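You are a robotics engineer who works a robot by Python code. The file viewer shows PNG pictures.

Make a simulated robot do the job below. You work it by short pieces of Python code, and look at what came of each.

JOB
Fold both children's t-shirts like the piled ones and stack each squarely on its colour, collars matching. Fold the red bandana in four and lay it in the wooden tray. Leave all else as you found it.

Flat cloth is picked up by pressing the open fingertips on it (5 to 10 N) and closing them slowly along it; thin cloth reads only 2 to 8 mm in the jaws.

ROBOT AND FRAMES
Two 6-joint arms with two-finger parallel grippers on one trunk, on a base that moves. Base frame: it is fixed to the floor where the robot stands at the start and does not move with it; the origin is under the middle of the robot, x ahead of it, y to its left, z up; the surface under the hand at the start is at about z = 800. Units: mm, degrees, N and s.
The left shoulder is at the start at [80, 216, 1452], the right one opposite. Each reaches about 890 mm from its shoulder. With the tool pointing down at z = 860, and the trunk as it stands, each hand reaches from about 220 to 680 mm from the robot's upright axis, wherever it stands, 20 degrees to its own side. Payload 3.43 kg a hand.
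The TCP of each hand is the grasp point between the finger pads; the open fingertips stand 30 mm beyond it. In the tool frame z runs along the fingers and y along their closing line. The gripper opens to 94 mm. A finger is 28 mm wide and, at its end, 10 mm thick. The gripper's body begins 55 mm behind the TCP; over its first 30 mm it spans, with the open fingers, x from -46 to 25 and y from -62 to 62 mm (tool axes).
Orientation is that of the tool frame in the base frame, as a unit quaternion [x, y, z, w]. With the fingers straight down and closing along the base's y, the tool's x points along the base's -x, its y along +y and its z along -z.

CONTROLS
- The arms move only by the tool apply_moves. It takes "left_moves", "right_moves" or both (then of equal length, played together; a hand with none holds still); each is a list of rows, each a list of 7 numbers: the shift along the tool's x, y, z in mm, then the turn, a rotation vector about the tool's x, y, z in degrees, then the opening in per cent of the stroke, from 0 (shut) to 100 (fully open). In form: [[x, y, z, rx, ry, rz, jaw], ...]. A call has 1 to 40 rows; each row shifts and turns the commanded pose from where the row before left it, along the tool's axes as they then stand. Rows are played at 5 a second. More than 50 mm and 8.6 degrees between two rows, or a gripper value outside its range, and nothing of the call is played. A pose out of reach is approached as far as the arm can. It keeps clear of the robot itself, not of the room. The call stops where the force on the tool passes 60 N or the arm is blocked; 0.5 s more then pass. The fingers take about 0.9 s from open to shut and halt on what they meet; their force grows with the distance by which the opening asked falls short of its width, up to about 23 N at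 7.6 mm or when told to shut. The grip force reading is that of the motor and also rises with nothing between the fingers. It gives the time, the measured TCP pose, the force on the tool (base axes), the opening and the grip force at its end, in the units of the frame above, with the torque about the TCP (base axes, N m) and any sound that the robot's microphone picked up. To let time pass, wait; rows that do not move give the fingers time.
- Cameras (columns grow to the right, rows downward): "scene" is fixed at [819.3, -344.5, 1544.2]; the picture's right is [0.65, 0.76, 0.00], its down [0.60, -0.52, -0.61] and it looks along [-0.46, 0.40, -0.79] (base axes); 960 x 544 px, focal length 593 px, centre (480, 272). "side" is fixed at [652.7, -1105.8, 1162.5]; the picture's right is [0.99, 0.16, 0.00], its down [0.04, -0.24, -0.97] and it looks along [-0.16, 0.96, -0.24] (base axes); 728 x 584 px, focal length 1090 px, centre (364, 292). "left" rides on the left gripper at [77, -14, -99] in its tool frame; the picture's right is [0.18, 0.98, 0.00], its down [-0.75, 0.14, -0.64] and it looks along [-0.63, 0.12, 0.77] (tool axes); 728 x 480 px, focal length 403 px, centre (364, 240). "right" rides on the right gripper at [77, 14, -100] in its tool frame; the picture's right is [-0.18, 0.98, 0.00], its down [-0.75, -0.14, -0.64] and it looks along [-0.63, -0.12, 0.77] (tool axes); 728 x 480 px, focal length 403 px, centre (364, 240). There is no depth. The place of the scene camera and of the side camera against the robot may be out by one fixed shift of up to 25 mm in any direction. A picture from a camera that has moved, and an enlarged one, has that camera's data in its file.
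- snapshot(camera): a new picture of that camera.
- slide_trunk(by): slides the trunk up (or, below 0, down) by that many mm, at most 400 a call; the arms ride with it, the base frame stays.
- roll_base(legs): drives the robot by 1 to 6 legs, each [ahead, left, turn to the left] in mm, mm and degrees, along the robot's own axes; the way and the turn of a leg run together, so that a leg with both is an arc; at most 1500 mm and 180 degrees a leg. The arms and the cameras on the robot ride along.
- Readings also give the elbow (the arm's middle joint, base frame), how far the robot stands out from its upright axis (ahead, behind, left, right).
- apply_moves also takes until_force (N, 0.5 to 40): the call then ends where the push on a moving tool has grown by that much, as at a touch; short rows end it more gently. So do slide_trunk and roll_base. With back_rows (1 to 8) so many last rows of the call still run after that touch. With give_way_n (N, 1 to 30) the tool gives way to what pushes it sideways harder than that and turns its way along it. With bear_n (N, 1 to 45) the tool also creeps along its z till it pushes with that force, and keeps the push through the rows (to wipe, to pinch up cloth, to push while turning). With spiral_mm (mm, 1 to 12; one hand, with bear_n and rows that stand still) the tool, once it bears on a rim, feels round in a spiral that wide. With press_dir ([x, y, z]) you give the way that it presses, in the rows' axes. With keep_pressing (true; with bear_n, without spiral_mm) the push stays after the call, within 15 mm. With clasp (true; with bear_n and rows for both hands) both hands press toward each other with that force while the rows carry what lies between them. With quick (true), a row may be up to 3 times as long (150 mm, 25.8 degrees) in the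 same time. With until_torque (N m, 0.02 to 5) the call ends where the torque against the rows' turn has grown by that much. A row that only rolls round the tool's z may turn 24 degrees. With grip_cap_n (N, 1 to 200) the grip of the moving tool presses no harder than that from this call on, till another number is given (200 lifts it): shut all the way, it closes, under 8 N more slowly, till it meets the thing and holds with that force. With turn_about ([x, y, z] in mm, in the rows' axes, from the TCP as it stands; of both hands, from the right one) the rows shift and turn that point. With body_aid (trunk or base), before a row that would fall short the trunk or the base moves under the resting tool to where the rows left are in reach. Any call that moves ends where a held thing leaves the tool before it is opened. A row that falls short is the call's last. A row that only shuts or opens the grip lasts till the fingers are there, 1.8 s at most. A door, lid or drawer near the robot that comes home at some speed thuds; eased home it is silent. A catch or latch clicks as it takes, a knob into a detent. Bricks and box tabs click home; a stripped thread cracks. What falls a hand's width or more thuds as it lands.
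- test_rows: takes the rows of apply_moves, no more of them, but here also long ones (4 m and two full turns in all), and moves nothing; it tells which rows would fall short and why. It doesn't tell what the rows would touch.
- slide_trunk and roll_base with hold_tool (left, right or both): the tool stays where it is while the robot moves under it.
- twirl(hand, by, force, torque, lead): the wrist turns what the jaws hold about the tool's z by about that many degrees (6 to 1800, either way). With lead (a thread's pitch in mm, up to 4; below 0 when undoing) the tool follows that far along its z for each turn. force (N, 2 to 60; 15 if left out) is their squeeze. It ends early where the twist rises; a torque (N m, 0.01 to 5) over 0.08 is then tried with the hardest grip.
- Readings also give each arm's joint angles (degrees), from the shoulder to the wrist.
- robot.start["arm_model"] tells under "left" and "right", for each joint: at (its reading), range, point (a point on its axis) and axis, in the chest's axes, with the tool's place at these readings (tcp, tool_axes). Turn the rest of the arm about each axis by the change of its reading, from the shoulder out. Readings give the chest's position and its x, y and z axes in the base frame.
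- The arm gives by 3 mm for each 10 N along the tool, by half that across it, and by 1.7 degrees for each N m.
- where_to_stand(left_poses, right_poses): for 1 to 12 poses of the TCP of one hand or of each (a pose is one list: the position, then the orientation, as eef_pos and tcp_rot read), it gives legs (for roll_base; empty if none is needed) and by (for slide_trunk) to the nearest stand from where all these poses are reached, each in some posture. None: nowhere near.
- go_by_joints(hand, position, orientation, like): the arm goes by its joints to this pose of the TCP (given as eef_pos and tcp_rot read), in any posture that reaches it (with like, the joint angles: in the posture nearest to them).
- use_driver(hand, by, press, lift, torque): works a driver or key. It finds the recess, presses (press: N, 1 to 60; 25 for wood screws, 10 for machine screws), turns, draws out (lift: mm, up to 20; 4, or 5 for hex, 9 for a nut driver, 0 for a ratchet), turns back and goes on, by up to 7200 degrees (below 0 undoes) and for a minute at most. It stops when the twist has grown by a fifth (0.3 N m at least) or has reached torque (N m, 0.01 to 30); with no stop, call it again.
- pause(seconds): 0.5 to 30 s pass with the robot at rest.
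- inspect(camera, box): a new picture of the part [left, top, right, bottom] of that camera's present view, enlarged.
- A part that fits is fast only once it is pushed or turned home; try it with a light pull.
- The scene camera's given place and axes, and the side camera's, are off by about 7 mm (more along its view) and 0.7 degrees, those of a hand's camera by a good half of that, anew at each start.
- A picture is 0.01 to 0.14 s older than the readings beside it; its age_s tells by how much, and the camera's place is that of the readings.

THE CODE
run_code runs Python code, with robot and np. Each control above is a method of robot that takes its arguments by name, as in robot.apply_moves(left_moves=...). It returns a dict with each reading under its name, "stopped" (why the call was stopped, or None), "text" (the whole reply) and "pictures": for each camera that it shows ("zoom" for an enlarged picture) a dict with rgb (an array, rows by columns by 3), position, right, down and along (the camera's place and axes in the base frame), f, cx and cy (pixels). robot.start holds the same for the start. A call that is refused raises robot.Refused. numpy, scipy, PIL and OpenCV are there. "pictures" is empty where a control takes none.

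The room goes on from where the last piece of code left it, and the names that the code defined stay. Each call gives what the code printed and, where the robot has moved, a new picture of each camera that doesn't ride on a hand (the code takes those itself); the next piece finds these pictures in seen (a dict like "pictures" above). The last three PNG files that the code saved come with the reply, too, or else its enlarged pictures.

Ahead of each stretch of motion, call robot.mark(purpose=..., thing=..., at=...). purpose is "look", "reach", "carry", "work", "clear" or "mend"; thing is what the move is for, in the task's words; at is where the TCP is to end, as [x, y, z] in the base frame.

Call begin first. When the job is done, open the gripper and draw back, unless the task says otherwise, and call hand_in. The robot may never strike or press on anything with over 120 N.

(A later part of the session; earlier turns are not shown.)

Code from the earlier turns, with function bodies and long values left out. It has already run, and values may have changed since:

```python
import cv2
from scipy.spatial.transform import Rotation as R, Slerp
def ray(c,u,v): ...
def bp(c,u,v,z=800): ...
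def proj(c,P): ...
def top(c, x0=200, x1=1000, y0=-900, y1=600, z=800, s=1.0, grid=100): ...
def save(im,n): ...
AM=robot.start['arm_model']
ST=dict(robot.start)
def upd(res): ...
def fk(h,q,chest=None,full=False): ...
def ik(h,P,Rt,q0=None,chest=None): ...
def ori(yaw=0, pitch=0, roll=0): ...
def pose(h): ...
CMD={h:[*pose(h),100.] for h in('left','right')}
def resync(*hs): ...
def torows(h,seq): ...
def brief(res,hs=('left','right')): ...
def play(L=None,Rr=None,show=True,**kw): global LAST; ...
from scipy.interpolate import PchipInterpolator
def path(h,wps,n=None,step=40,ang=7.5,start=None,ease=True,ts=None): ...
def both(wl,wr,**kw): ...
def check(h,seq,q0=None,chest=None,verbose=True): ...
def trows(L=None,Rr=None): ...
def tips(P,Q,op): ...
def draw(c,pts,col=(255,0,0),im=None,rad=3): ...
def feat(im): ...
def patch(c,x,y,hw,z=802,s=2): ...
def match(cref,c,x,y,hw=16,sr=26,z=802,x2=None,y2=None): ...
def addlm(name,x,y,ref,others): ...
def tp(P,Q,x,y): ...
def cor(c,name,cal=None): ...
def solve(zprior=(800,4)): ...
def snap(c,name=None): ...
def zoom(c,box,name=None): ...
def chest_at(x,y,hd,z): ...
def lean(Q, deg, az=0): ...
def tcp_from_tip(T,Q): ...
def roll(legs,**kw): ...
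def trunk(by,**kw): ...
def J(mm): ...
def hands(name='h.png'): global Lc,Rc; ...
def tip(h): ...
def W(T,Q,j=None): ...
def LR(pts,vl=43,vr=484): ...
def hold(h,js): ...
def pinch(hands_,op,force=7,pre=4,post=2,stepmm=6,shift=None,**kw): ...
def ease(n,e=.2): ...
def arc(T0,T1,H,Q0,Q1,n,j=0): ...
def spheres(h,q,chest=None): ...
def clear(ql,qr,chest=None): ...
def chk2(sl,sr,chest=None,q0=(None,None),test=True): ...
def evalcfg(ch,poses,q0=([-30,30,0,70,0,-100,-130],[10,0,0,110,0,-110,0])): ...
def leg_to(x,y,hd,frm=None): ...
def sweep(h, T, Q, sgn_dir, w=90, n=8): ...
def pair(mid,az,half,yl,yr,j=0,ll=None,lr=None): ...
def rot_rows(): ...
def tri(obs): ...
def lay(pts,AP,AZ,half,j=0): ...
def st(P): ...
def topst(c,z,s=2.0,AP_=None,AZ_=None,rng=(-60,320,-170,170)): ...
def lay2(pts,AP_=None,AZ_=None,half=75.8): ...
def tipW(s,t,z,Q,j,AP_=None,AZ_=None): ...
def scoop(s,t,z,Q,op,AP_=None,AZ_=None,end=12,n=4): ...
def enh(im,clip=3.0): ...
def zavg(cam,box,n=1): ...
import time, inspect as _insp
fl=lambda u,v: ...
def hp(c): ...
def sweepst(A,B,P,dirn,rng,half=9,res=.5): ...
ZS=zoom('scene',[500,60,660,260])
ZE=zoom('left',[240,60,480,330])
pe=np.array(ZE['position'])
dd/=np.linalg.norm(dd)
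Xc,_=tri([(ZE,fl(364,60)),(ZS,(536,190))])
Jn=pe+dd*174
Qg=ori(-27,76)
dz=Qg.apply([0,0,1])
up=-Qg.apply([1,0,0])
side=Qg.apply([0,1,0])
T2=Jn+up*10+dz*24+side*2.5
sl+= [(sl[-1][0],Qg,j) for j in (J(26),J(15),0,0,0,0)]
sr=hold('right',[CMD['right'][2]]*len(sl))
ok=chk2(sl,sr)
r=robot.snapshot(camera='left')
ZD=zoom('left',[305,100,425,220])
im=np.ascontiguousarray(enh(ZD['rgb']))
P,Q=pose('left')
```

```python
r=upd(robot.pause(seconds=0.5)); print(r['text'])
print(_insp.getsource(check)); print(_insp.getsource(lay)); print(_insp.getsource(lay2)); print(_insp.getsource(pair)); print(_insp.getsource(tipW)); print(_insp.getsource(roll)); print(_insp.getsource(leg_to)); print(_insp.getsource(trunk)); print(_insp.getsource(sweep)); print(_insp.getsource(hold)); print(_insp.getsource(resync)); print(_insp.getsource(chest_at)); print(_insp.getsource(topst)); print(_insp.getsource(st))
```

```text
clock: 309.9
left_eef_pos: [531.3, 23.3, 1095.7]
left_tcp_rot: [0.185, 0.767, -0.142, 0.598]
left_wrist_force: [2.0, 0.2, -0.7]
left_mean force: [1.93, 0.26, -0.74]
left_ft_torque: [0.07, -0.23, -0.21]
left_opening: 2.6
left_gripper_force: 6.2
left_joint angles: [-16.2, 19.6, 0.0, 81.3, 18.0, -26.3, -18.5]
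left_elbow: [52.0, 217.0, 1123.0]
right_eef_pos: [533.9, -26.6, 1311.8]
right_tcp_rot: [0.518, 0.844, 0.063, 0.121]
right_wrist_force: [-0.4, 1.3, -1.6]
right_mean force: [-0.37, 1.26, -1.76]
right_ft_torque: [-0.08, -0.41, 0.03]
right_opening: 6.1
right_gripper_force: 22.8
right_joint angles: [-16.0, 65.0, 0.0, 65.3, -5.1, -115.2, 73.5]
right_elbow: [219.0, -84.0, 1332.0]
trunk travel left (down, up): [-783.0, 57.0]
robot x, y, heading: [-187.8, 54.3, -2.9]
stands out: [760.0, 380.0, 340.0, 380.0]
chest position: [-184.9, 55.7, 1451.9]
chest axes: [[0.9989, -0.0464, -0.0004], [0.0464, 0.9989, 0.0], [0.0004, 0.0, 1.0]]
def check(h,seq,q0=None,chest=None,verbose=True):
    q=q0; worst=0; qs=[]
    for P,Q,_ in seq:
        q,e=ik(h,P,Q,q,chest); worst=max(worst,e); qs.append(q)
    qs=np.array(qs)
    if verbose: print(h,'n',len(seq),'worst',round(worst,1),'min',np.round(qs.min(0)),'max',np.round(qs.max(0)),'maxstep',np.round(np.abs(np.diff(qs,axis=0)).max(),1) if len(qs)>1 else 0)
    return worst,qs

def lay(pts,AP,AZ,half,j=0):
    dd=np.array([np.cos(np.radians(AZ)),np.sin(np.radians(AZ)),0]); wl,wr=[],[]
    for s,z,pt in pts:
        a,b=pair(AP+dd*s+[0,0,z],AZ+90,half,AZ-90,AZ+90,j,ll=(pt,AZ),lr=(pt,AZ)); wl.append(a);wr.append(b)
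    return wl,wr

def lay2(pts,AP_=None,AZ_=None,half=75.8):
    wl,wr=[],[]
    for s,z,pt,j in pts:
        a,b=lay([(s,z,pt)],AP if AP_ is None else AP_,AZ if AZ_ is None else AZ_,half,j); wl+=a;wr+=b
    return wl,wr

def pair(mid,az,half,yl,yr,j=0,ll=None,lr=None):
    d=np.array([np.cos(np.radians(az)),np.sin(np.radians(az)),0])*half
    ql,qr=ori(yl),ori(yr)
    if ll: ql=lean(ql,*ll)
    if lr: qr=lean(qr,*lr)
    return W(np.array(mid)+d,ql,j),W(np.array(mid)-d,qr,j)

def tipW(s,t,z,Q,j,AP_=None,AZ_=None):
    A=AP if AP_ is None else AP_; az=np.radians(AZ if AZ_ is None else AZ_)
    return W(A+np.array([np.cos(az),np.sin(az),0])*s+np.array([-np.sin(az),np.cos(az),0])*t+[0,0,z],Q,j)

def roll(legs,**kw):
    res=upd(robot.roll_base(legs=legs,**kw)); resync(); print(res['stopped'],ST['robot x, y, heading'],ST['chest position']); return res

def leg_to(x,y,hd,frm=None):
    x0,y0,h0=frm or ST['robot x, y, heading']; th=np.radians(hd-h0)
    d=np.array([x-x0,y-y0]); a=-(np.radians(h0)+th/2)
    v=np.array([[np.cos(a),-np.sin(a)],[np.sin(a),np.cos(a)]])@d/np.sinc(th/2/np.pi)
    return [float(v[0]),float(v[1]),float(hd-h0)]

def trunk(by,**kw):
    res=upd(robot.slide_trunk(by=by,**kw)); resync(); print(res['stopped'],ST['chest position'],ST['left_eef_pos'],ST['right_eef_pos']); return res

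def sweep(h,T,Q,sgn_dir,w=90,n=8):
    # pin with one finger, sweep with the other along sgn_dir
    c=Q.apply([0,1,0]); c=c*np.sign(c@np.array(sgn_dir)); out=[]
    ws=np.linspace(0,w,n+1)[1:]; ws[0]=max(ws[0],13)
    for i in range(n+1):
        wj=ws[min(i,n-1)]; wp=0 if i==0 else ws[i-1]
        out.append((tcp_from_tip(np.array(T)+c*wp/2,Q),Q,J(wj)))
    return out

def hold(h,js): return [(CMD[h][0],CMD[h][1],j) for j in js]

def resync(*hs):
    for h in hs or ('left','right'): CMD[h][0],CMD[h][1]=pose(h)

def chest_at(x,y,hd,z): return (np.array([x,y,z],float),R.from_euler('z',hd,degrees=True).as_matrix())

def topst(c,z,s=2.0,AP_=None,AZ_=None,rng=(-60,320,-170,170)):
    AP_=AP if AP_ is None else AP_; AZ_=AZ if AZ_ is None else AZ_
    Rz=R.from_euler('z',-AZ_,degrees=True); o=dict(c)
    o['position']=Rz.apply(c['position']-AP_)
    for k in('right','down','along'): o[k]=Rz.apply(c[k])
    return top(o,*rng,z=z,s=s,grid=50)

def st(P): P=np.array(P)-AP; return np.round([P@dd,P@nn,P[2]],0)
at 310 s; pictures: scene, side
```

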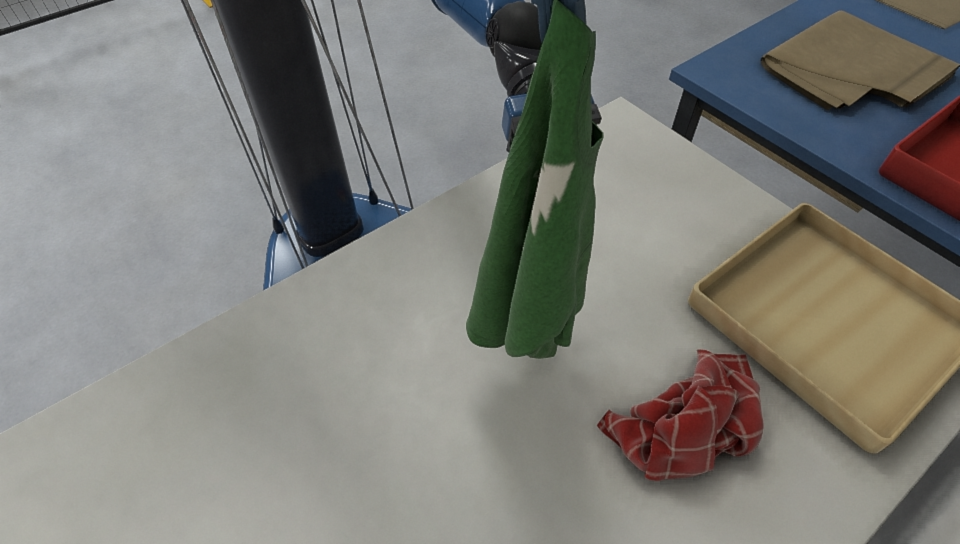

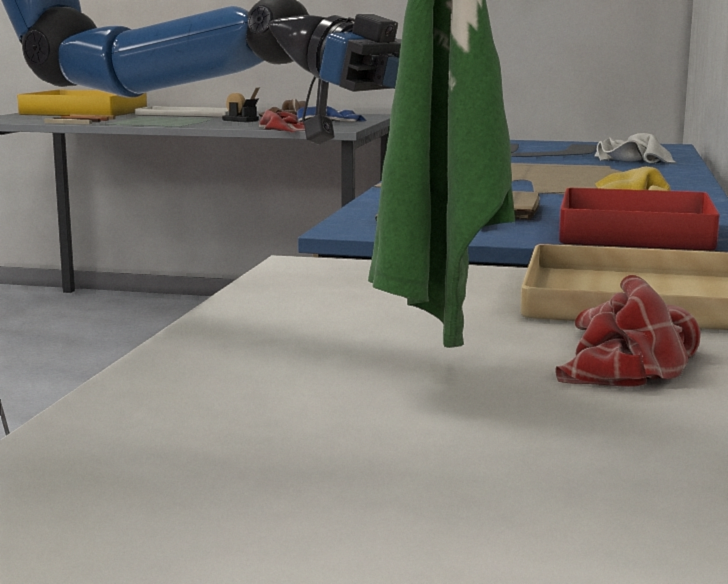

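```python
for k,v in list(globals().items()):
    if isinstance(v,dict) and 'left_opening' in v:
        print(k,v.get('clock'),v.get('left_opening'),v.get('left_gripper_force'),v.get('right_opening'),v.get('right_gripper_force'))
ZS2=zoom('scene',[540,90,640,220]); save(enh(ZS2['rgb']),'b.png')
ZF=zoom('left',[300,0,440,170]); im=ZF['rgb'].astype(float); im=np.clip((im/255)**0.6*300,0,255).astype(np.uint8)
save(np.ascontiguousarray(im[::-1,::-1]),'a.png')
ZR=zoom('right',[290,110,410,230]); save(enh(ZR['rgb']),'c.png')
```

```text
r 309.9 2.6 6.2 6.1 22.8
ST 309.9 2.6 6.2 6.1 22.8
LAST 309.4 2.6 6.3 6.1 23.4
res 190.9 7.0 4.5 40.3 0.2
at 310 s; pictures: b.png, a.png, c.png
```

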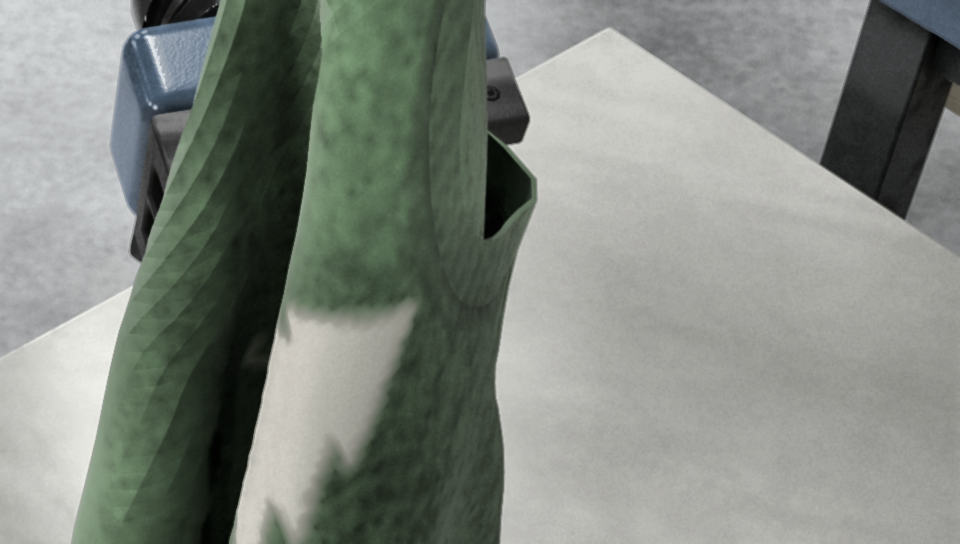

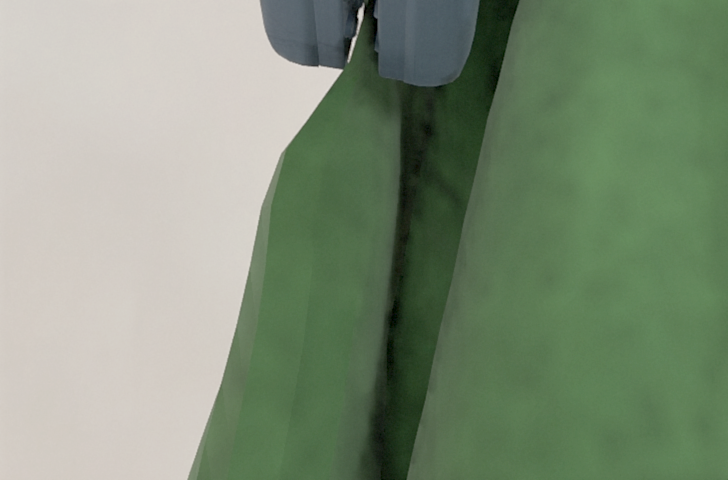

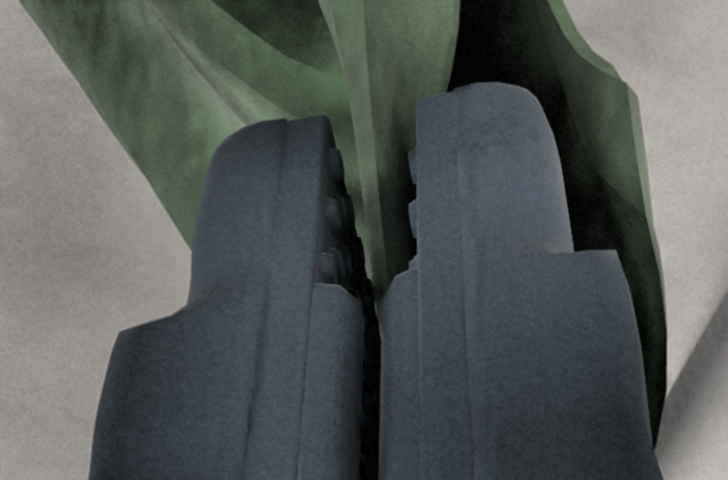

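```python
print(AM['left']['range'],AM['right']['range'])
XC=470; HALF=112
def laypose(y,z,lf,lb,phi=-90,xc=XC,half=HALF,lfar=None):
    # lf: lean toward +x ; lb: lean toward trailing cloth
    u=np.array([np.cos(np.radians(phi+90)),np.sin(np.radians(phi+90)),0]); m=np.array([xc,y,z],float)
    QL=lean(lean(ori(phi-90),lf if lfar is None else lfar,phi+90),lb,phi+180); QR=lean(lean(ori(phi+90),lf,phi+90),lb,phi+180)
    return W(m+u*half,QL,0),W(m-u*half,QR,0)
keys=[(230,1200,15,0,5),(120,1080,12,5,0),(-30,930,10,15,0),(-175,812,8,28,0)]
rows=[]
rgL=np.array(AM['left']['range']);rgR=np.array(AM['right']['range'])
t0=time.time()
for bx in (-150,-60,10):
  for by in (100,200,300):
    for hd in (-20,-35,-50):
      for cz in (1452,):
        ch=chest_at(bx,by,hd,cz); ql=np.array([0,20,0,70,0,-80,-100.]); qr=np.array([0,20,0,90,0,-90,0.]); we=0; cl=1e9; mg=1e9
        for y,z,lf,lb,lfar in keys:
            a,b=laypose(y,z,lf,lb,lfar=lfar)
            ql,e1=ik('left',a[0],a[1],ql,ch); qr,e2=ik('right',b[0],b[1],qr,ch); we=max(we,e1,e2); cl=min(cl,clear(ql,qr,ch))
        rows.append((round(we),round(cl),bx,by,hd,cz))
print(time.time()-t0)
for r_ in sorted(rows,key=lambda r:(r[0],-r[1]))[:20]: print(r_)
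```

```text
[[-107.0, 107.0], [-66.0, 124.0], [0.0, 0.0], [2.0, 147.0], [-164.0, 164.0], [-115.0, 115.0], [-172.0, 172.0]] [[-107.0, 107.0], [-66.0, 124.0], [0.0, 0.0], [2.0, 147.0], [-164.0, 164.0], [-115.0, 115.0], [-172.0, 172.0]]
6.5470499992370605
(97, -53, -150, 100, -50, 1452)
(103, -57, -60, 100, -35, 1452)
(106, -46, -60, 200, -50, 1452)
(106, -57, 10, 100, -20, 1452)
(114, -74, -60, 100, -50, 1452)
(115, -42, 10, 200, -50, 1452)
(115, -52, 10, 100, -35, 1452)
(116, -21, 10, 200, -35, 1452)
(125, -90, 10, 100, -50, 1452)
(130, -48, -60, 100, -20, 1452)
(132, 8, 10, 300, -50, 1452)
(132, -58, -150, 100, -35, 1452)
(141, -30, -60, 200, -35, 1452)
(141, -44, -150, 200, -50, 1452)
(154, -4, 10, 200, -20, 1452)
(156, -5, -60, 300, -50, 1452)
(172, 24, 10, 300, -35, 1452)
(172, -43, -150, 100, -20, 1452)
(180, -32, -150, 200, -35, 1452)
(181, -18, -60, 200, -20, 1452)
at 310 s; pictures: none, as the robot has not moved
```

```python
def feas(a,b,ch,ql=None,qr=None):
    ql=np.array([0,20,0,70,0,-80,-100.]) if ql is None else ql; qr=np.array([0,20,0,90,0,-90,0.]) if qr is None else qr
    ql,e1=ik('left',a[0],a[1],ql,ch); qr,e2=ik('right',b[0],b[1],qr,ch)
    return e1,e2,clear(ql,qr,ch),ql,qr
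ch=chest_at(0,0,0,1452)
for phi in (-60,-45):
  for z,lf,lb,lfar in [(1200,20,0,8),(1000,12,8,0),(812,8,28,0)]:
    print('phi',phi,'z',z)
    for xa in (400,480,560,640):
        s=''
        for yl in (100,0,-100,-200,-300):
            a,b=laypose(yl,z,lf,lb,phi=phi,xc=xa,lfar=lfar); e1,e2,c,_,_=feas(a,b,ch)
            s+=f' | {e1:4.0f} {e2:4.0f} c{c:4.0f}'
        print(xa,s)
```

```text
phi -60 z 1200
400  |  102   78 c  39 |  100  113 c  38 |   92  137 c 100 |   71  132 c 138 |   24  118 c 153
480  |   82   67 c  48 |   77   77 c  68 |   63   92 c 106 |   30   94 c 149 |    0   93 c 156
560  |   48   55 c  40 |   38   64 c  81 |   13   71 c 123 |    0   76 c 160 |   30   80 c 147
640  |    0   36 c  50 |    0   49 c  96 |    2   57 c 150 |   35   61 c 138 |   74   62 c 134
phi -60 z 1000
400  |   28    0 c  55 |   25    0 c  99 |   12    0 c 136 |    0   11 c 145 |    3   30 c 144
480  |    3    0 c  57 |    0    0 c 100 |    0    0 c 138 |    0   12 c 146 |   41   24 c 137
560  |    0    0 c  73 |    0    0 c 105 |    8    0 c 135 |   41    6 c 130 |   82   12 c 133
640  |   21    0 c  83 |   35    0 c 106 |   58    0 c 117 |   89    0 c 119 |  128    0 c 134
phi -60 z 812
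400  |    0    0 c 107 |    4    0 c 134 |   34    0 c 128 |   72    0 c 133 |  117    0 c 154
480  |   25    0 c 116 |   45    0 c 119 |   73    0 c 121 |  109    0 c 135 |  152    0 c 157
560  |   71    0 c 103 |   89    0 c 108 |  115    0 c 120 |  149    0 c 136 |  190    0 c 160
640  |  120    0 c  92 |  136    0 c 101 |  161    0 c 116 |  194    0 c 136 |  233   12 c 163
phi -45 z 1200
400  |  109   79 c  72 |  109  110 c 104 |  104  124 c 129 |   88  123 c 142 |   51  119 c 145
480  |   91   67 c  85 |   89   77 c 112 |   79   88 c 140 |   53   95 c 157 |    0  103 c 152
560  |   61   55 c  82 |   55   67 c 117 |   35   76 c 148 |    0   83 c 156 |   16   87 c 151
640  |    6   36 c  92 |    0   50 c 129 |    0   59 c 150 |   21   64 c 145 |   60   64 c 148
phi -45 z 1000
400  |   35    0 c  96 |   34    0 c 135 |   24   10 c 147 |    0   27 c 145 |    0   42 c 142
480  |   14    0 c  97 |    8    0 c 135 |    0   13 c 146 |    0   25 c 145 |   22   34 c 143
560  |    0    0 c 112 |    0    0 c 140 |    0    6 c 144 |   25   15 c 140 |   64   18 c 147
640  |   12    0 c 120 |   23    0 c 133 |   43    0 c 131 |   72    0 c 137 |  109    0 c 155
phi -45 z 812
400  |    0    0 c 128 |    0    0 c 136 |   23    0 c 133 |   58    0 c 141 |  100    0 c 164
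480  |   22    0 c 127 |   38    0 c 127 |   63    0 c 132 |   96    0 c 148 |  135    0 c 176
560  |   68    0 c 114 |   83    0 c 122 |  106    0 c 137 |  137    0 c 158 |  175    0 c 187
640  |  117   14 c 114 |  130    5 c 126 |  152    6 c 142 |  181   18 c 164 |  218   39 c 186
at 310 s; pictures: none, as the robot has not moved
```

```python
def pp(m,phi,ll,lr,half=HALF):
    u=np.array([np.cos(np.radians(phi+90)),np.sin(np.radians(phi+90)),0]); m=np.array(m,float)
    return W(m+u*half,lean(ori(phi-90),*ll),0),W(m-u*half,lean(ori(phi+90),*lr),0)
for cz in (1452,1509):
  ch=chest_at(0,0,0,cz)
  for phi in (-50,):
    for xa,yl in [(560,100),(560,0),(620,100),(620,0)]:
        out=[]
        for L in (20,30,40,50):
            best=None
            for az in (-35,):
                a,b=pp((xa,yl,1210),phi,(L-10,az),(L,az+25)); e1,e2,c,ql,qr=feas(a,b,ch); out.append(f'L{L}: {e1:3.0f} {e2:3.0f} c{c:3.0f}')
        print(cz,phi,xa,yl,' | '.join(out))
for cz in (1272,1350):
  ch=chest_at(0,0,0,cz)
  for xa in (400,480,560):
        s=''
        for yl in (0,-100,-200,-300):
            a,b=pp((xa,yl,812),-50,(15,130),(15,130)); e1,e2,c,_,_=feas(a,b,ch)
            s+=f' | {e1:4.0f} {e2:4.0f} c{c:4.0f}'
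        print(cz,xa,s)
```

```text
1452 -50 560 100 L20:  54  69 c 72 | L30:  31  42 c 84 | L40:   5  14 c 94 | L50:   0   0 c102
1452 -50 560 0 L20:  44  74 c109 | L30:  21  45 c116 | L40:   0  15 c123 | L50:   0   0 c133
1452 -50 620 100 L20:  17  53 c 71 | L30:   0  26 c 79 | L40:   0   0 c 91 | L50:   0   0 c102
1452 -50 620 0 L20:   5  60 c110 | L30:   0  32 c113 | L40:   0   3 c121 | L50:   0   0 c132
1509 -50 560 100 L20:  28  43 c 72 | L30:   5  17 c 80 | L40:   0   0 c 90 | L50:   0   0 c 98
1509 -50 560 0 L20:  18  46 c111 | L30:   0  18 c115 | L40:   0   0 c124 | L50:   0   0 c134
1509 -50 620 100 L20:   0  27 c 75 | L30:   0   1 c 82 | L40:   0   0 c 92 | L50:   0   0 c103
1509 -50 620 0 L20:   0  33 c109 | L30:   0   6 c114 | L40:   0   0 c124 | L50:   0   0 c135
1272 400  |   41   28 c 111 |   27   41 c 135 |    0   54 c 131 |   13   62 c 127
1272 480  |    7   31 c 111 |    0   44 c 130 |    7   54 c 127 |   50   58 c 126
1272 560  |    0   23 c 103 |   19   36 c 117 |   51   44 c 117 |   91   43 c 131
1350 400  |    0    0 c 104 |    0    0 c 118 |    0   12 c 122 |   34   19 c 123
1350 480  |    0    0 c  97 |    0    1 c 114 |   29   10 c 117 |   71   11 c 127
1350 560  |   16    0 c  99 |   40    0 c 105 |   72    0 c 115 |  111    0 c 136
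at 310 s; pictures: none, as the robot has not moved
```

```python
resync()
bx,by,bh=ST['robot x, y, heading']
def rel2w(xa,yl,z,b=None):
    x,y,h=b or ST['robot x, y, heading']; h=np.radians(h)
    return np.array([x+xa*np.cos(h)-yl*np.sin(h),y+xa*np.sin(h)+yl*np.cos(h),z])
HALF=108
M1=rel2w(620,30,1212); PHI1=-58+bh
a1,b1=pp(M1,PHI1,(32,bh-35),(44,bh-10),half=HALF)
print(M1,feas(a1,b1,None))
TL0,TR0=tip('left'),tip('right'); QL0,QR0=pose('left')[1],pose('right')[1]
TL1=a1[0]+30*a1[1].apply([0,0,1]); TR1=b1[0]+30*b1[1].apply([0,0,1]); print(TL1,TR1)
from scipy.spatial.transform import Slerp
sL=Slerp([0,1],R.concatenate([QL0,a1[1]])); sR=Slerp([0,1],R.concatenate([QR0,b1[1]]))
print(np.degrees((QL0.inv()*a1[1]).magnitude()),np.degrees((QR0.inv()*b1[1]).magnitude()))
fL=PchipInterpolator([0,.15,.5,1],np.array([TL0,TL0+[-18,16,12],[522,90,1160],TL1]))
fR=PchipInterpolator([0,.15,.5,1],np.array([TR0,TR0+[-4,-3,-3],[470,-35,1262],TR1]))
us=ease(24)
def sp(u):
    u=min(u,1.); ul=np.interp(u,[0,.15,1],[0,.06,1]); ur=np.interp(u,[0,.15,1],[0,.1,1])
    return W(fL(u),sL(ul),0),W(fR(u),sR(ur),0)
SL=[sp(u)[0] for u in us]; SR=[sp(u)[1] for u in us]
print([round(np.linalg.norm(fL(min(u,1))-fR(min(u,1)))) for u in us]); print(np.round(us,2))
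print(chk2(SL,SR))
```

```text
[ 432.92378966   52.89395787 1212.        ] (np.float64(1.194575025207925e-13), np.float64(1.768477267642809e-13), np.float64(87.02264084249813), array([  -6.59820687,   43.86712963,    0.        ,   90.34373687,
         15.24530577, -104.94514996, -133.828676  ]), array([ -36.84274374,   20.77713104,    0.        ,  128.68667101,
        -33.3465936 , -112.28542244,  -18.28605007]))
[ 527.29118974  105.41817895 1212.        ] [3.38556390e+02 3.69736782e-01 1.21200000e+03]
124.69382029911945 96.42407627813228
[198, 197, 196, 193, 189, 185, 180, 175, 172, 170, 170, 170, 169, 170, 171, 174, 178, 183, 190, 198, 205, 211, 215, 216]
[0.01 0.02 0.05 0.09 0.14 0.19 0.24 0.29 0.34 0.4  0.45 0.5  0.55 0.6
 0.66 0.71 0.76 0.81 0.86 0.91 0.95 0.98 0.99 1.  ]
left n 24 worst 0.0 min [ -16.   17.    0.   81.   15. -105. -134.] max [ -1.  44.   0.  97.  36. -26. -19.] maxstep 9.0
right n 24 worst 17.0 min [ -37.   21.    0.   65.  -33. -115.  -18.] max [ -16.   65.    0.  129.   -5. -112.   73.] maxstep 5.7
clearance min 87 at 23 end 87
right hand would fall short: row 7, 8, 9, 10, 11, 12, 13, 15 (row 7: joint 5 at its end (1 is at the shoulder); short by 9.0 mm and 5.0 degrees; another posture of the arm reaches the last pose; with body_aid the robot looks for a place from which the rows are in reach)
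False
at 310 s; pictures: scene, side
```

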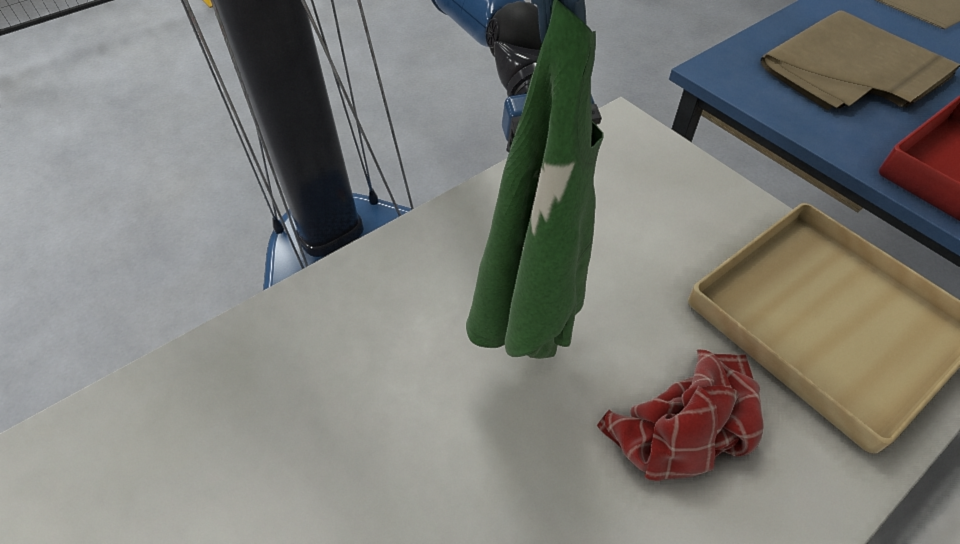

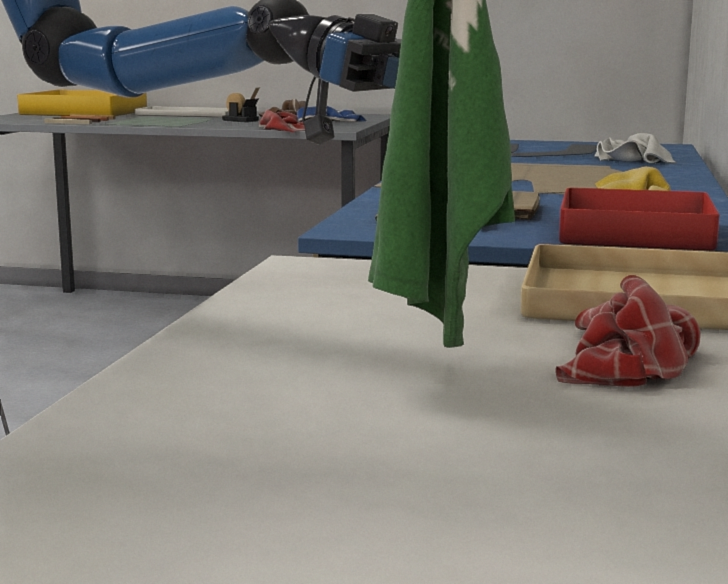

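```python
def sp(u):
    u=min(u,1.); ul=np.interp(u,[0,.15,1],[0,.06,1]); ur=np.interp(u,[0,.15,1],[0,.1,1])
    return W(fL(u),sL(ul),0),W(fR(u),lean(sR(ur),11*np.sin(np.pi*u**0.8),-10),0)
SL=[sp(u)[0] for u in us]; SR=[sp(u)[1] for u in us]
ok=chk2(SL,SR)
if ok:
    u1=[.03,.08,.13,.16]
    robot.mark(purpose='work',thing='green t-shirt, spread by the shoulders',at=[float(x) for x in SL[-1][0]])
    play([sp(u)[0] for u in u1],[sp(u)[1] for u in u1])
    Lc=snap('left'); ZD=zoom('left',[240,20,480,260]); save(np.ascontiguousarray(enh(ZD['rgb'])[::-1,::-1]),'a.png')
```

```text
left n 24 worst 0.0 min [ -16.   17.    0.   81.   15. -105. -134.] max [ -1.  44.   0.  97.  36. -26. -19.] maxstep 9.0
right n 24 worst 0.0 min [ -37.   21.    0.   66.  -33. -115.  -18.] max [ -16.   65.    0.  129.   -5. -111.   73.] maxstep 5.5
clearance min 87 at 23 end 87
every row is in reach
t 311.2 stopped: None
  left [ 513.9   42.1 1109.3] z-ax [ 0.83 -0.49 -0.27] y-ax [0.53 0.84 0.12] F [2.9, -1.1, -1.6] open 2.6 grip 6.4 q [-13.2, 16.9, 0.0, 88.6, 25.6, -34.4, -32.9] err [ 0.3 -0.  -0.3]
  right [ 524.9  -27.6 1306.5] z-ax [ 0.42 -0.09 -0.9 ] y-ax [0.74 0.61 0.28] F [-0.4, 1.6, -0.6] open 5.8 grip 21.5 q [-18.3, 58.0, 0.0, 77.6, -12.5, -112.4, 61.9] err [-0.1 -0.  -0.3]
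at 311 s; pictures: scene, side, a.png
```

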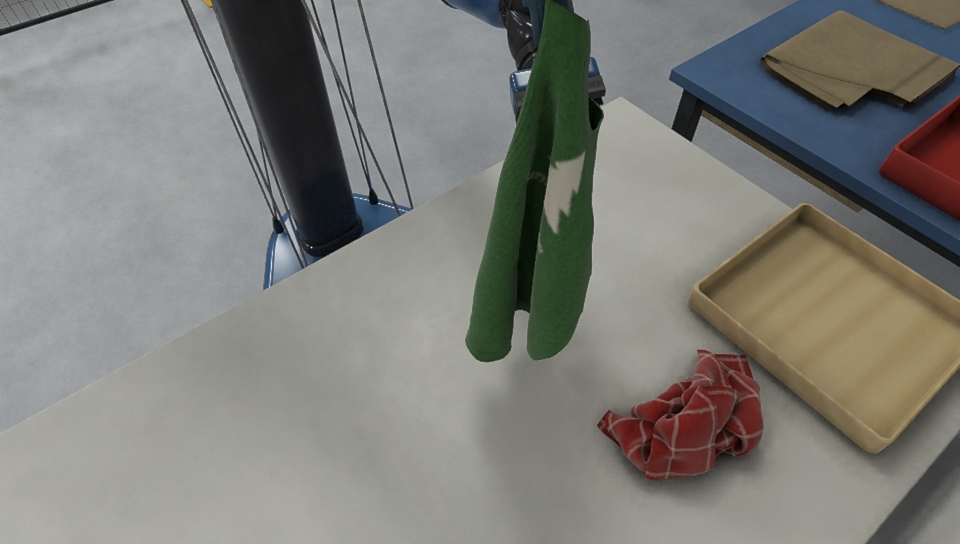

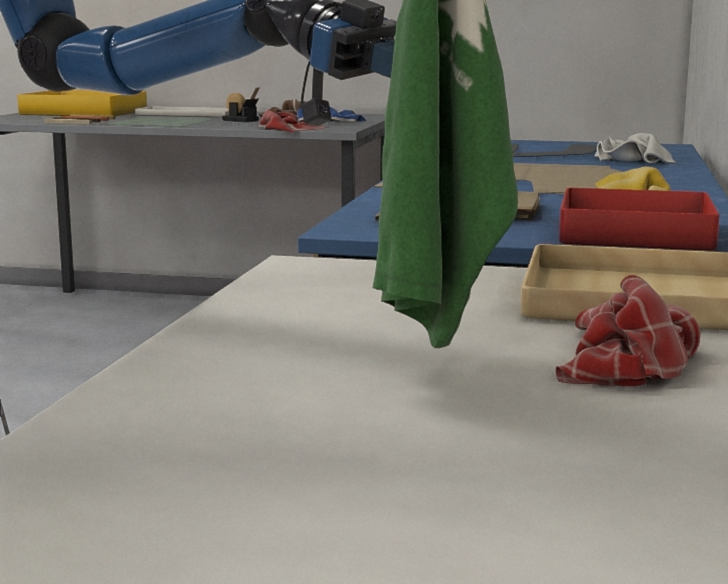

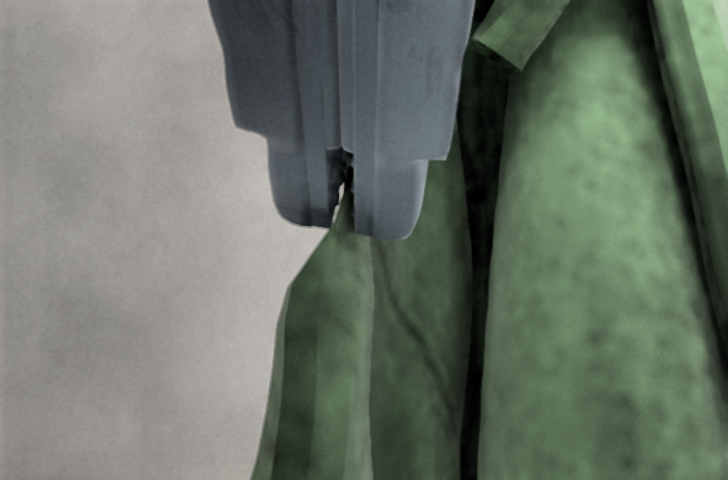

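```python
u2=0.16+0.84*np.array(ease(22))
SL=[sp(u)[0] for u in u2]; SR=[sp(u)[1] for u in u2]
ok=chk2(SL,SR)
if ok:
    play(SL,SR); hands()
```

```text
left n 22 worst 0.0 min [ -13.   17.    0.   89.   15. -105. -134.] max [ -1.  44.   0.  97.  36. -35. -34.] maxstep 6.9
right n 22 worst 0.0 min [ -37.   21.    0.   78.  -33. -112.  -18.] max [ -18.   58.    0.  129.  -13. -111.   61.] maxstep 5.0
clearance min 87 at 21 end 87
every row is in reach
t 317.6 stopped: None
  left [ 514.7  115.1 1237.2] z-ax [ 0.42 -0.33 -0.85] y-ax [ 0.37 -0.79  0.49] F [0.4, -0.7, -1.5] open 2.9 grip 5.6 q [-6.6, 43.7, 0.0, 90.6, 15.2, -104.8, -134.1] err [-0.  -0.1 -0.2]
  right [ 317.8    5.  1232.8] z-ax [ 0.68 -0.15 -0.72] y-ax [-0.31  0.83 -0.47] F [-0.6, 1.2, 0.1] open 5.8 grip 23.4 q [-36.8, 20.6, 0.0, 128.9, -33.2, -112.1, -18.5] err [-0.4 -0.  -0.8]
at 318 s; pictures: scene, side, h.png
```

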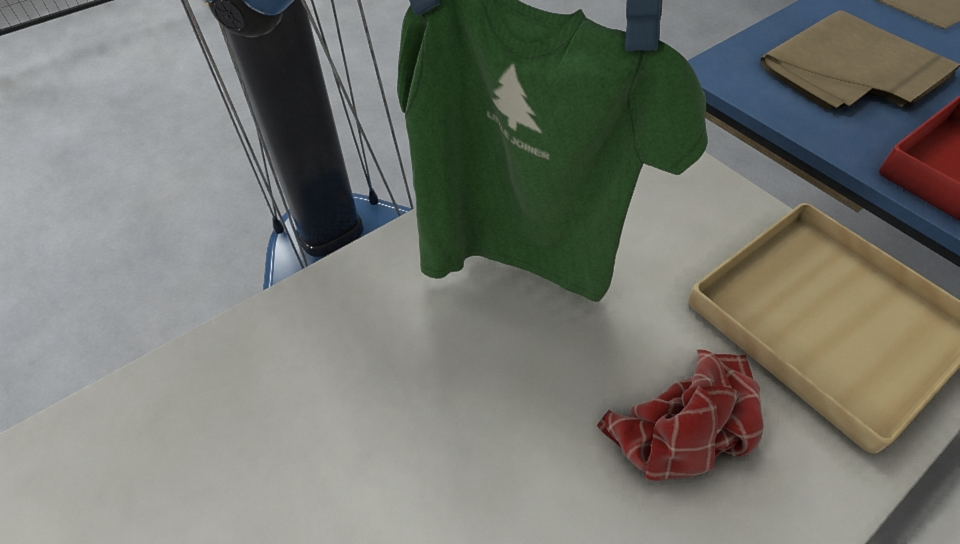

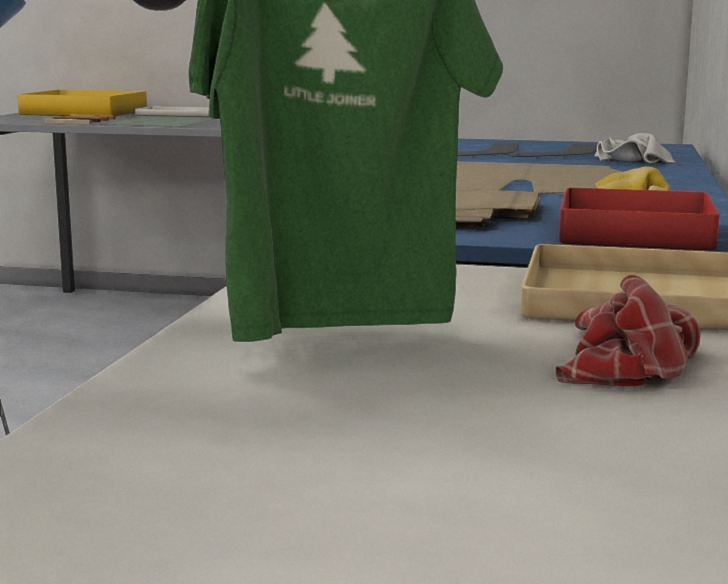

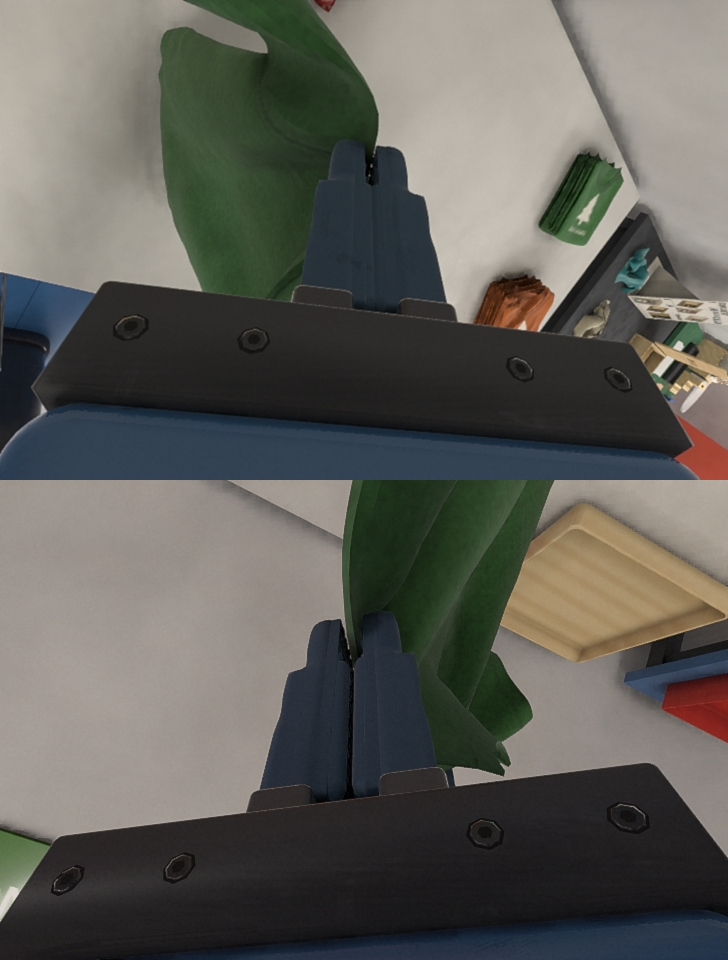

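```python
ZS=zoom('scene',[380,0,730,320]); ZT=zoom('side',[170,0,520,360])
save(enh(ZS['rgb']),'a.png'); save(enh(ZT['rgb']),'b.png')
Sc=snap('scene'); Sd=snap('side')
for n,a,b in [('hemL',(598,301),(452,322)),('armpitL',(643,164),(459,87)),('cuffLlow',(681,175),(489,97)),('cuffLtop',(706,147),(503,65)),('treetop',(513,64),(324,2)),('hemR',(428,277),(234,341)),('text end',(549,156),(376,101))]:
    print(n,tri([(Sc,a),(Sd,b)]))
print(tip('left'),tip('right'))
```

```text
hemL (array([552.8, 103.9, 821.1]), array([1.5, 1.5]))
armpitL (array([ 555.8,  112. , 1085. ]), array([1.2, 1.2]))
cuffLlow (array([ 587.7,  142.4, 1072.7]), array([1.6, 1.6]))
cuffLtop (array([ 599.1,  158.1, 1108.6]), array([1., 1.]))
treetop (array([ 419.3,   39.4, 1173.5]), array([0.8, 0.8]))
hemR (array([349.2, -57. , 829.2]), array([8.3, 8.3]))
text end (array([ 471.3,   53.4, 1073.2]), array([0.4, 0.4]))
[ 527.37877621  105.32939134 1211.82710422] [3.38148093e+02 3.87447384e-01 1.21124357e+03]
at 322 s; pictures: a.png, b.png
```

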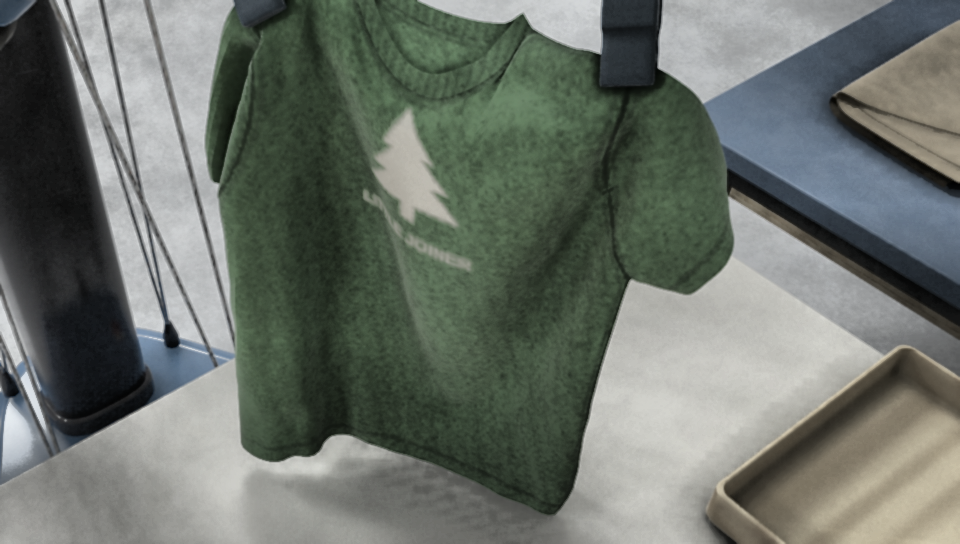

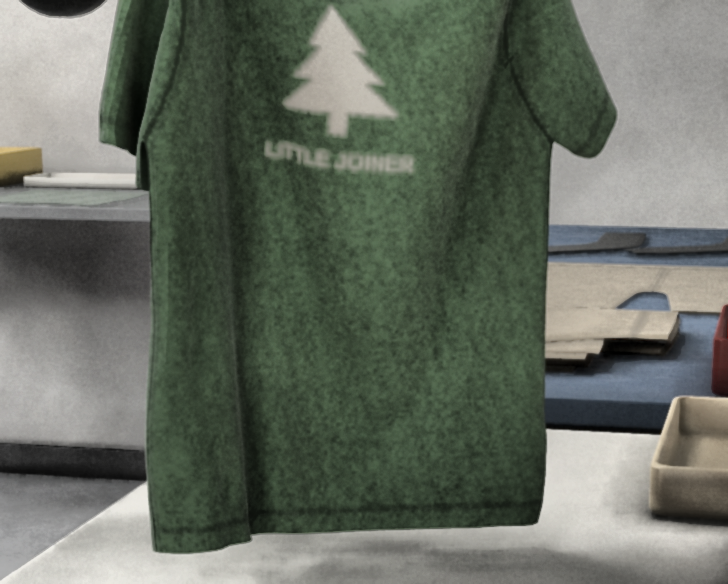

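```python
PHI=-80.; S0=np.array([415,135,0.]); E=np.array([np.cos(np.radians(PHI)),np.sin(np.radians(PHI)),0]); U=np.array([-E[1],E[0],0])
def lp(s,z,fl_,il,fr_,ir,half=117,j=0):
    # f*: lean toward the way of travel (deg), i*: lean toward the far side (deg)
    m=S0+E*s+[0,0,z]
    def q(yaw,f,i):
        v=E*f+U*i; return lean(ori(yaw),np.linalg.norm(v),np.degrees(np.arctan2(v[1],v[0])))
    return W(m+U*half,q(PHI-90,fl_,il),j),W(m-U*half,q(PHI+90,fr_,ir),j)
B0=(-171,340,-21.9); B1=(-5,75,-22)
# present leans
print(32*np.cos(np.radians(23)),32*np.sin(np.radians(23)),44*np.cos(np.radians(48)),44*np.sin(np.radians(48)))
KA=[(0,1212,29.5,12.5,29.4,32.7,108),(20,1195,30,13,29,30,117),(80,1125,30,15,27,24,117),(155,1045,32,20,22,20,117)]
def run(keys,B,cz,q=(None,None)):
    ch=chest_at(*B,cz); ql,qr=q
    for k in keys:
        a,b=lp(*k); e1,e2,c,ql,qr=feas(a,b,ch,ql,qr); print(k,round(e1),round(e2),round(c),ql.round(0),qr.round(0))
    return ql,qr
q=run(KA,B0,1452,(np.array(ST['left_joint angles']),np.array(ST['right_joint angles'])))
print('B1'); q1=run(KA[-1:],B1,1452,q)
for cz in (1452,1390,1340):
    print(cz); dzz=1452-cz
    run([(155,1045-dzz,32,20,22,20,117),(250,930-dzz/2,15,10,10,12,117),(340,840,0,5,0,8,117),(400,813,-10,5,-10,8,117)],B1,cz,q1)
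```

```text
29.456155310478092 12.50339611165676 29.441746679789762 32.698372321005344
(0, 1212, 29.5, 12.5, 29.4, 32.7, 108) 0 0 87 [  -6.   44.    0.   90.   15. -105. -134.] [ -37.   21.    0.  128.  -33. -112.  -18.]
(20, 1195, 30, 13, 29, 30, 117) 0 0 99 [  -7.   45.    0.   85.   15.  -99. -135.] [ -34.   20.    0.  128.  -31. -112.  -19.]
(80, 1125, 30, 15, 27, 24, 117) 0 0 106 [ -12.   45.    0.   70.   11.  -83. -134.] [ -24.   16.    0.  120.  -23. -105.  -21.]
(155, 1045, 32, 20, 22, 20, 117) 0 0 107 [ -18.   51.    0.   42.    6.  -55. -132.] [-11.  15.   0. 107. -13. -95. -25.]
B1
(155, 1045, 32, 20, 22, 20, 117) 0 0 74 [  -2.    2.    0.  120.   15.  -87. -142.] [ -59.   -1.    0.  127.  -32. -115.   11.]
1452
(155, 1045, 32, 20, 22, 20, 117) 0 0 74 [  -2.    2.    0.  120.   15.  -87. -142.] [ -59.   -1.    0.  127.  -32. -115.   11.]
(250, 930.0, 15, 10, 10, 12, 117) 0 0 95 [ -15.   19.    0.   84.    3.  -85. -133.] [-32.  -7.   0. 116. -10. -97.  -2.]
(340, 840, 0, 5, 0, 8, 117) 19 0 118 [ -24.   51.    0.   12.   -5.  -58. -122.] [-10.  -2.   0.  95.   3. -86. -22.]
(400, 813, -10, 5, -10, 8, 117) 86 0 117 [ -28.   51.    0.   12.   -9.  -55. -116.] [  4.   7.   0.  80.  13. -86. -36.]
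1390
(155, 983, 32, 20, 22, 20, 117) 0 0 74 [  -2.    2.    0.  120.   15.  -87. -142.] [ -59.   -1.    0.  127.  -32. -115.   11.]
(250, 899.0, 15, 10, 10, 12, 117) 0 0 97 [ -15.   19.    0.   88.    3.  -90. -132.] [ -32.   -6.    0.  120.  -10. -103.   -3.]
(340, 840, 0, 5, 0, 8, 117) 0 0 112 [ -24.   49.    0.   28.   -4.  -74. -123.] [-10.  -1.   0. 106.   3. -97. -21.]
(400, 813, -10, 5, -10, 8, 117) 62 0 118 [ -28.   56.    0.   12.   -9.  -63. -117.] [  4.   6.   0.  92.  13. -97. -34.]
1340
(155, 933, 32, 20, 22, 20, 117) 0 0 74 [  -2.    2.    0.  120.   15.  -87. -142.] [ -59.   -1.    0.  127.  -32. -115.   11.]
(250, 874.0, 15, 10, 10, 12, 117) 0 0 100 [ -15.   20.    0.   92.    3.  -94. -132.] [ -32.   -4.    0.  124.  -10. -107.   -4.]
(340, 840, 0, 5, 0, 8, 117) 0 0 108 [ -24.   45.    0.   46.   -4.  -88. -124.] [ -10.    1.    0.  113.    3. -106.  -21.]
(400, 813, -10, 5, -10, 8, 117) 45 0 120 [ -28.   60.    0.   12.   -9.  -70. -117.] [   4.    7.    0.  100.   13. -106.  -32.]
at 322 s; pictures: none, as the robot has not moved
```

```python
lg=leg_to(*B0); print(lg)
robot.mark(purpose='carry',thing='green t-shirt, to the free part of the table',at=[float(x) for x in lp(*KA[0])[0][0]])
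roll([lg])
print(tip('left'),tip('right'),(tip('left')+tip('right'))/2)
```

```text
[-45.14837227505015, 283.9420455404182, -19.0]
None [-170.4, 342.3, -21.8] [-169.5, 342.9, 1451.9]
[ 520.19789479  157.6919673  1211.54607118] [ 307.4560365   119.61338776 1211.14175422] [ 413.82696565  138.65267753 1211.3439127 ]
at 325 s; pictures: scene, side
```

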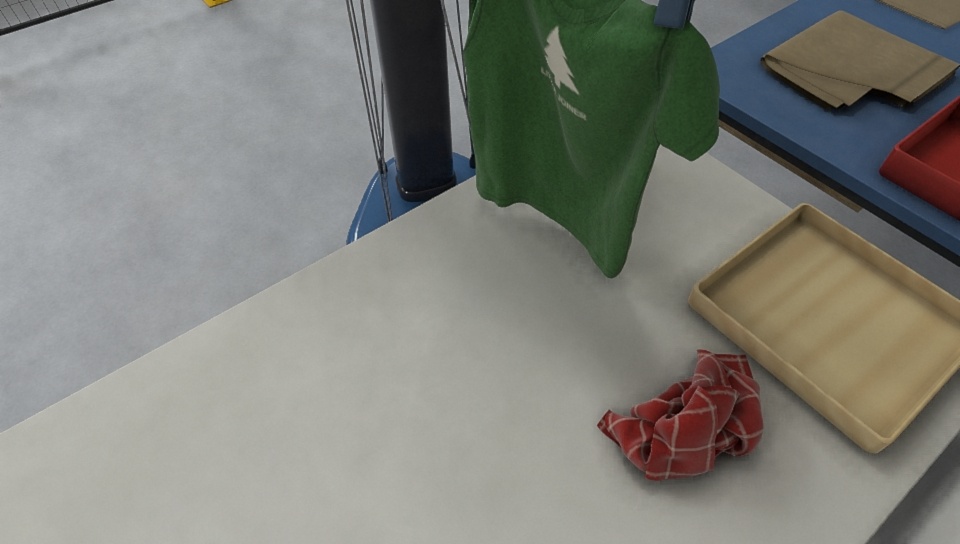

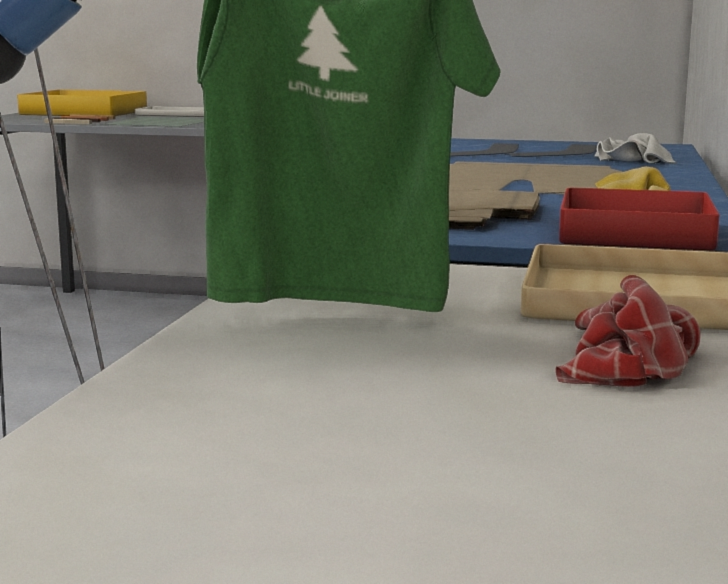

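```python
resync()
KA=[(14,1208,30,13,29,31,117),(45,1178,30,14,28,28,118),(155,1050,32,20,22,20,118)]
wl=[lp(*k)[0] for k in KA]; wr=[lp(*k)[1] for k in KA]
sl=path('left',wl,n=14,ts=[.27,.45,1]); sr=path('right',wr,n=14,ts=[.27,.45,1])
if chk2(sl,sr):
    robot.mark(purpose='work',thing='green t-shirt, lay it flat face down',at=[float(x) for x in sl[-1][0]])
    play(sl,sr)
```

```text
left n 14 worst 0.0 min [ -19.   44.    0.   42.    6. -104. -134.] max [  -7.   52.    0.   90.   15.  -56. -131.] maxstep 8.2
right n 14 worst 0.0 min [ -37.   15.    0.  108.  -33. -114.  -25.] max [-11.  20.   0. 130. -13. -96. -18.] maxstep 3.6
clearance min 89 at 0 end 109
every row is in reach
t 331.8 stopped: None
  left [ 544.3   14.7 1074.3] z-ax [ 0.41 -0.46 -0.79] y-ax [ 0.05 -0.85  0.52] F [-0.3, -0.8, -1.0] open 2.9 grip 5.6 q [-18.5, 51.1, 0.0, 42.5, 5.9, -56.2, -131.5] err [-1.5 -1.8  0.6]
  right [ 312.7  -32.4 1076. ] z-ax [ 0.39 -0.3  -0.87] y-ax [-0.09  0.93 -0.37] F [0.3, 6.2, -3.8] open 6.1 grip 22.3 q [-10.5, 15.0, 0.0, 108.1, -12.9, -95.8, -25.4] err [-1.2 -3.4 -0.1]
at 332 s; pictures: scene, side
```

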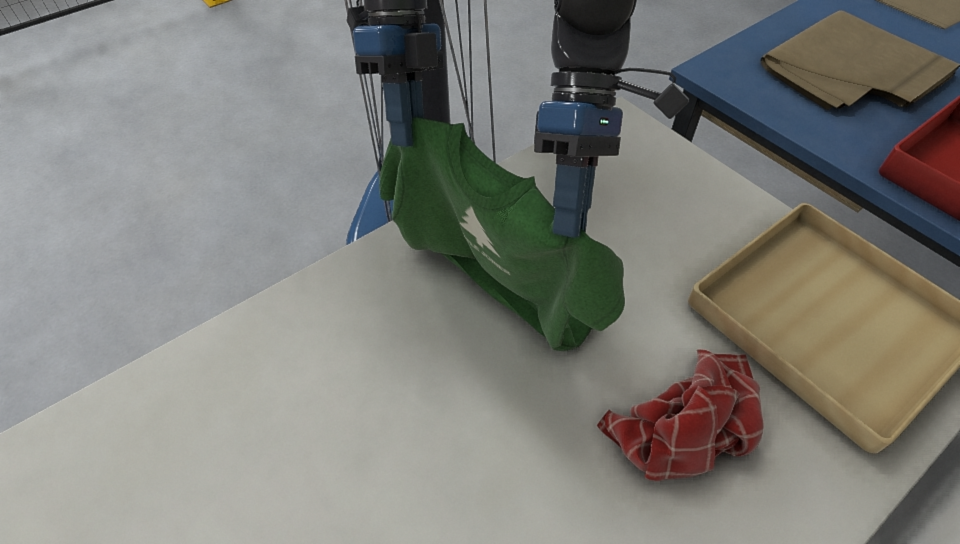

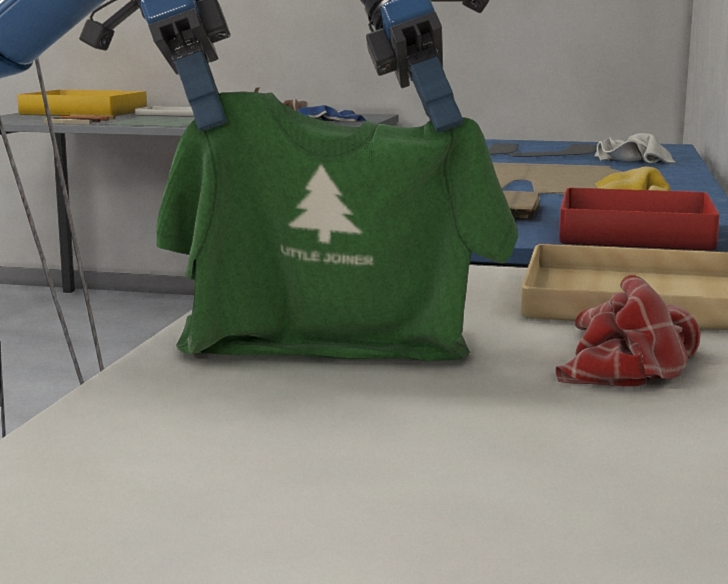

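```python
hands()
ZS=zoom('scene',[370,170,650,370]); ZT=zoom('side',[150,230,530,400])
save(enh(ZS['rgb']),'a.png'); save(enh(ZT['rgb'])[100:500],'b.png')
```

```text
at 336 s; pictures: h.png, a.png, b.png
```

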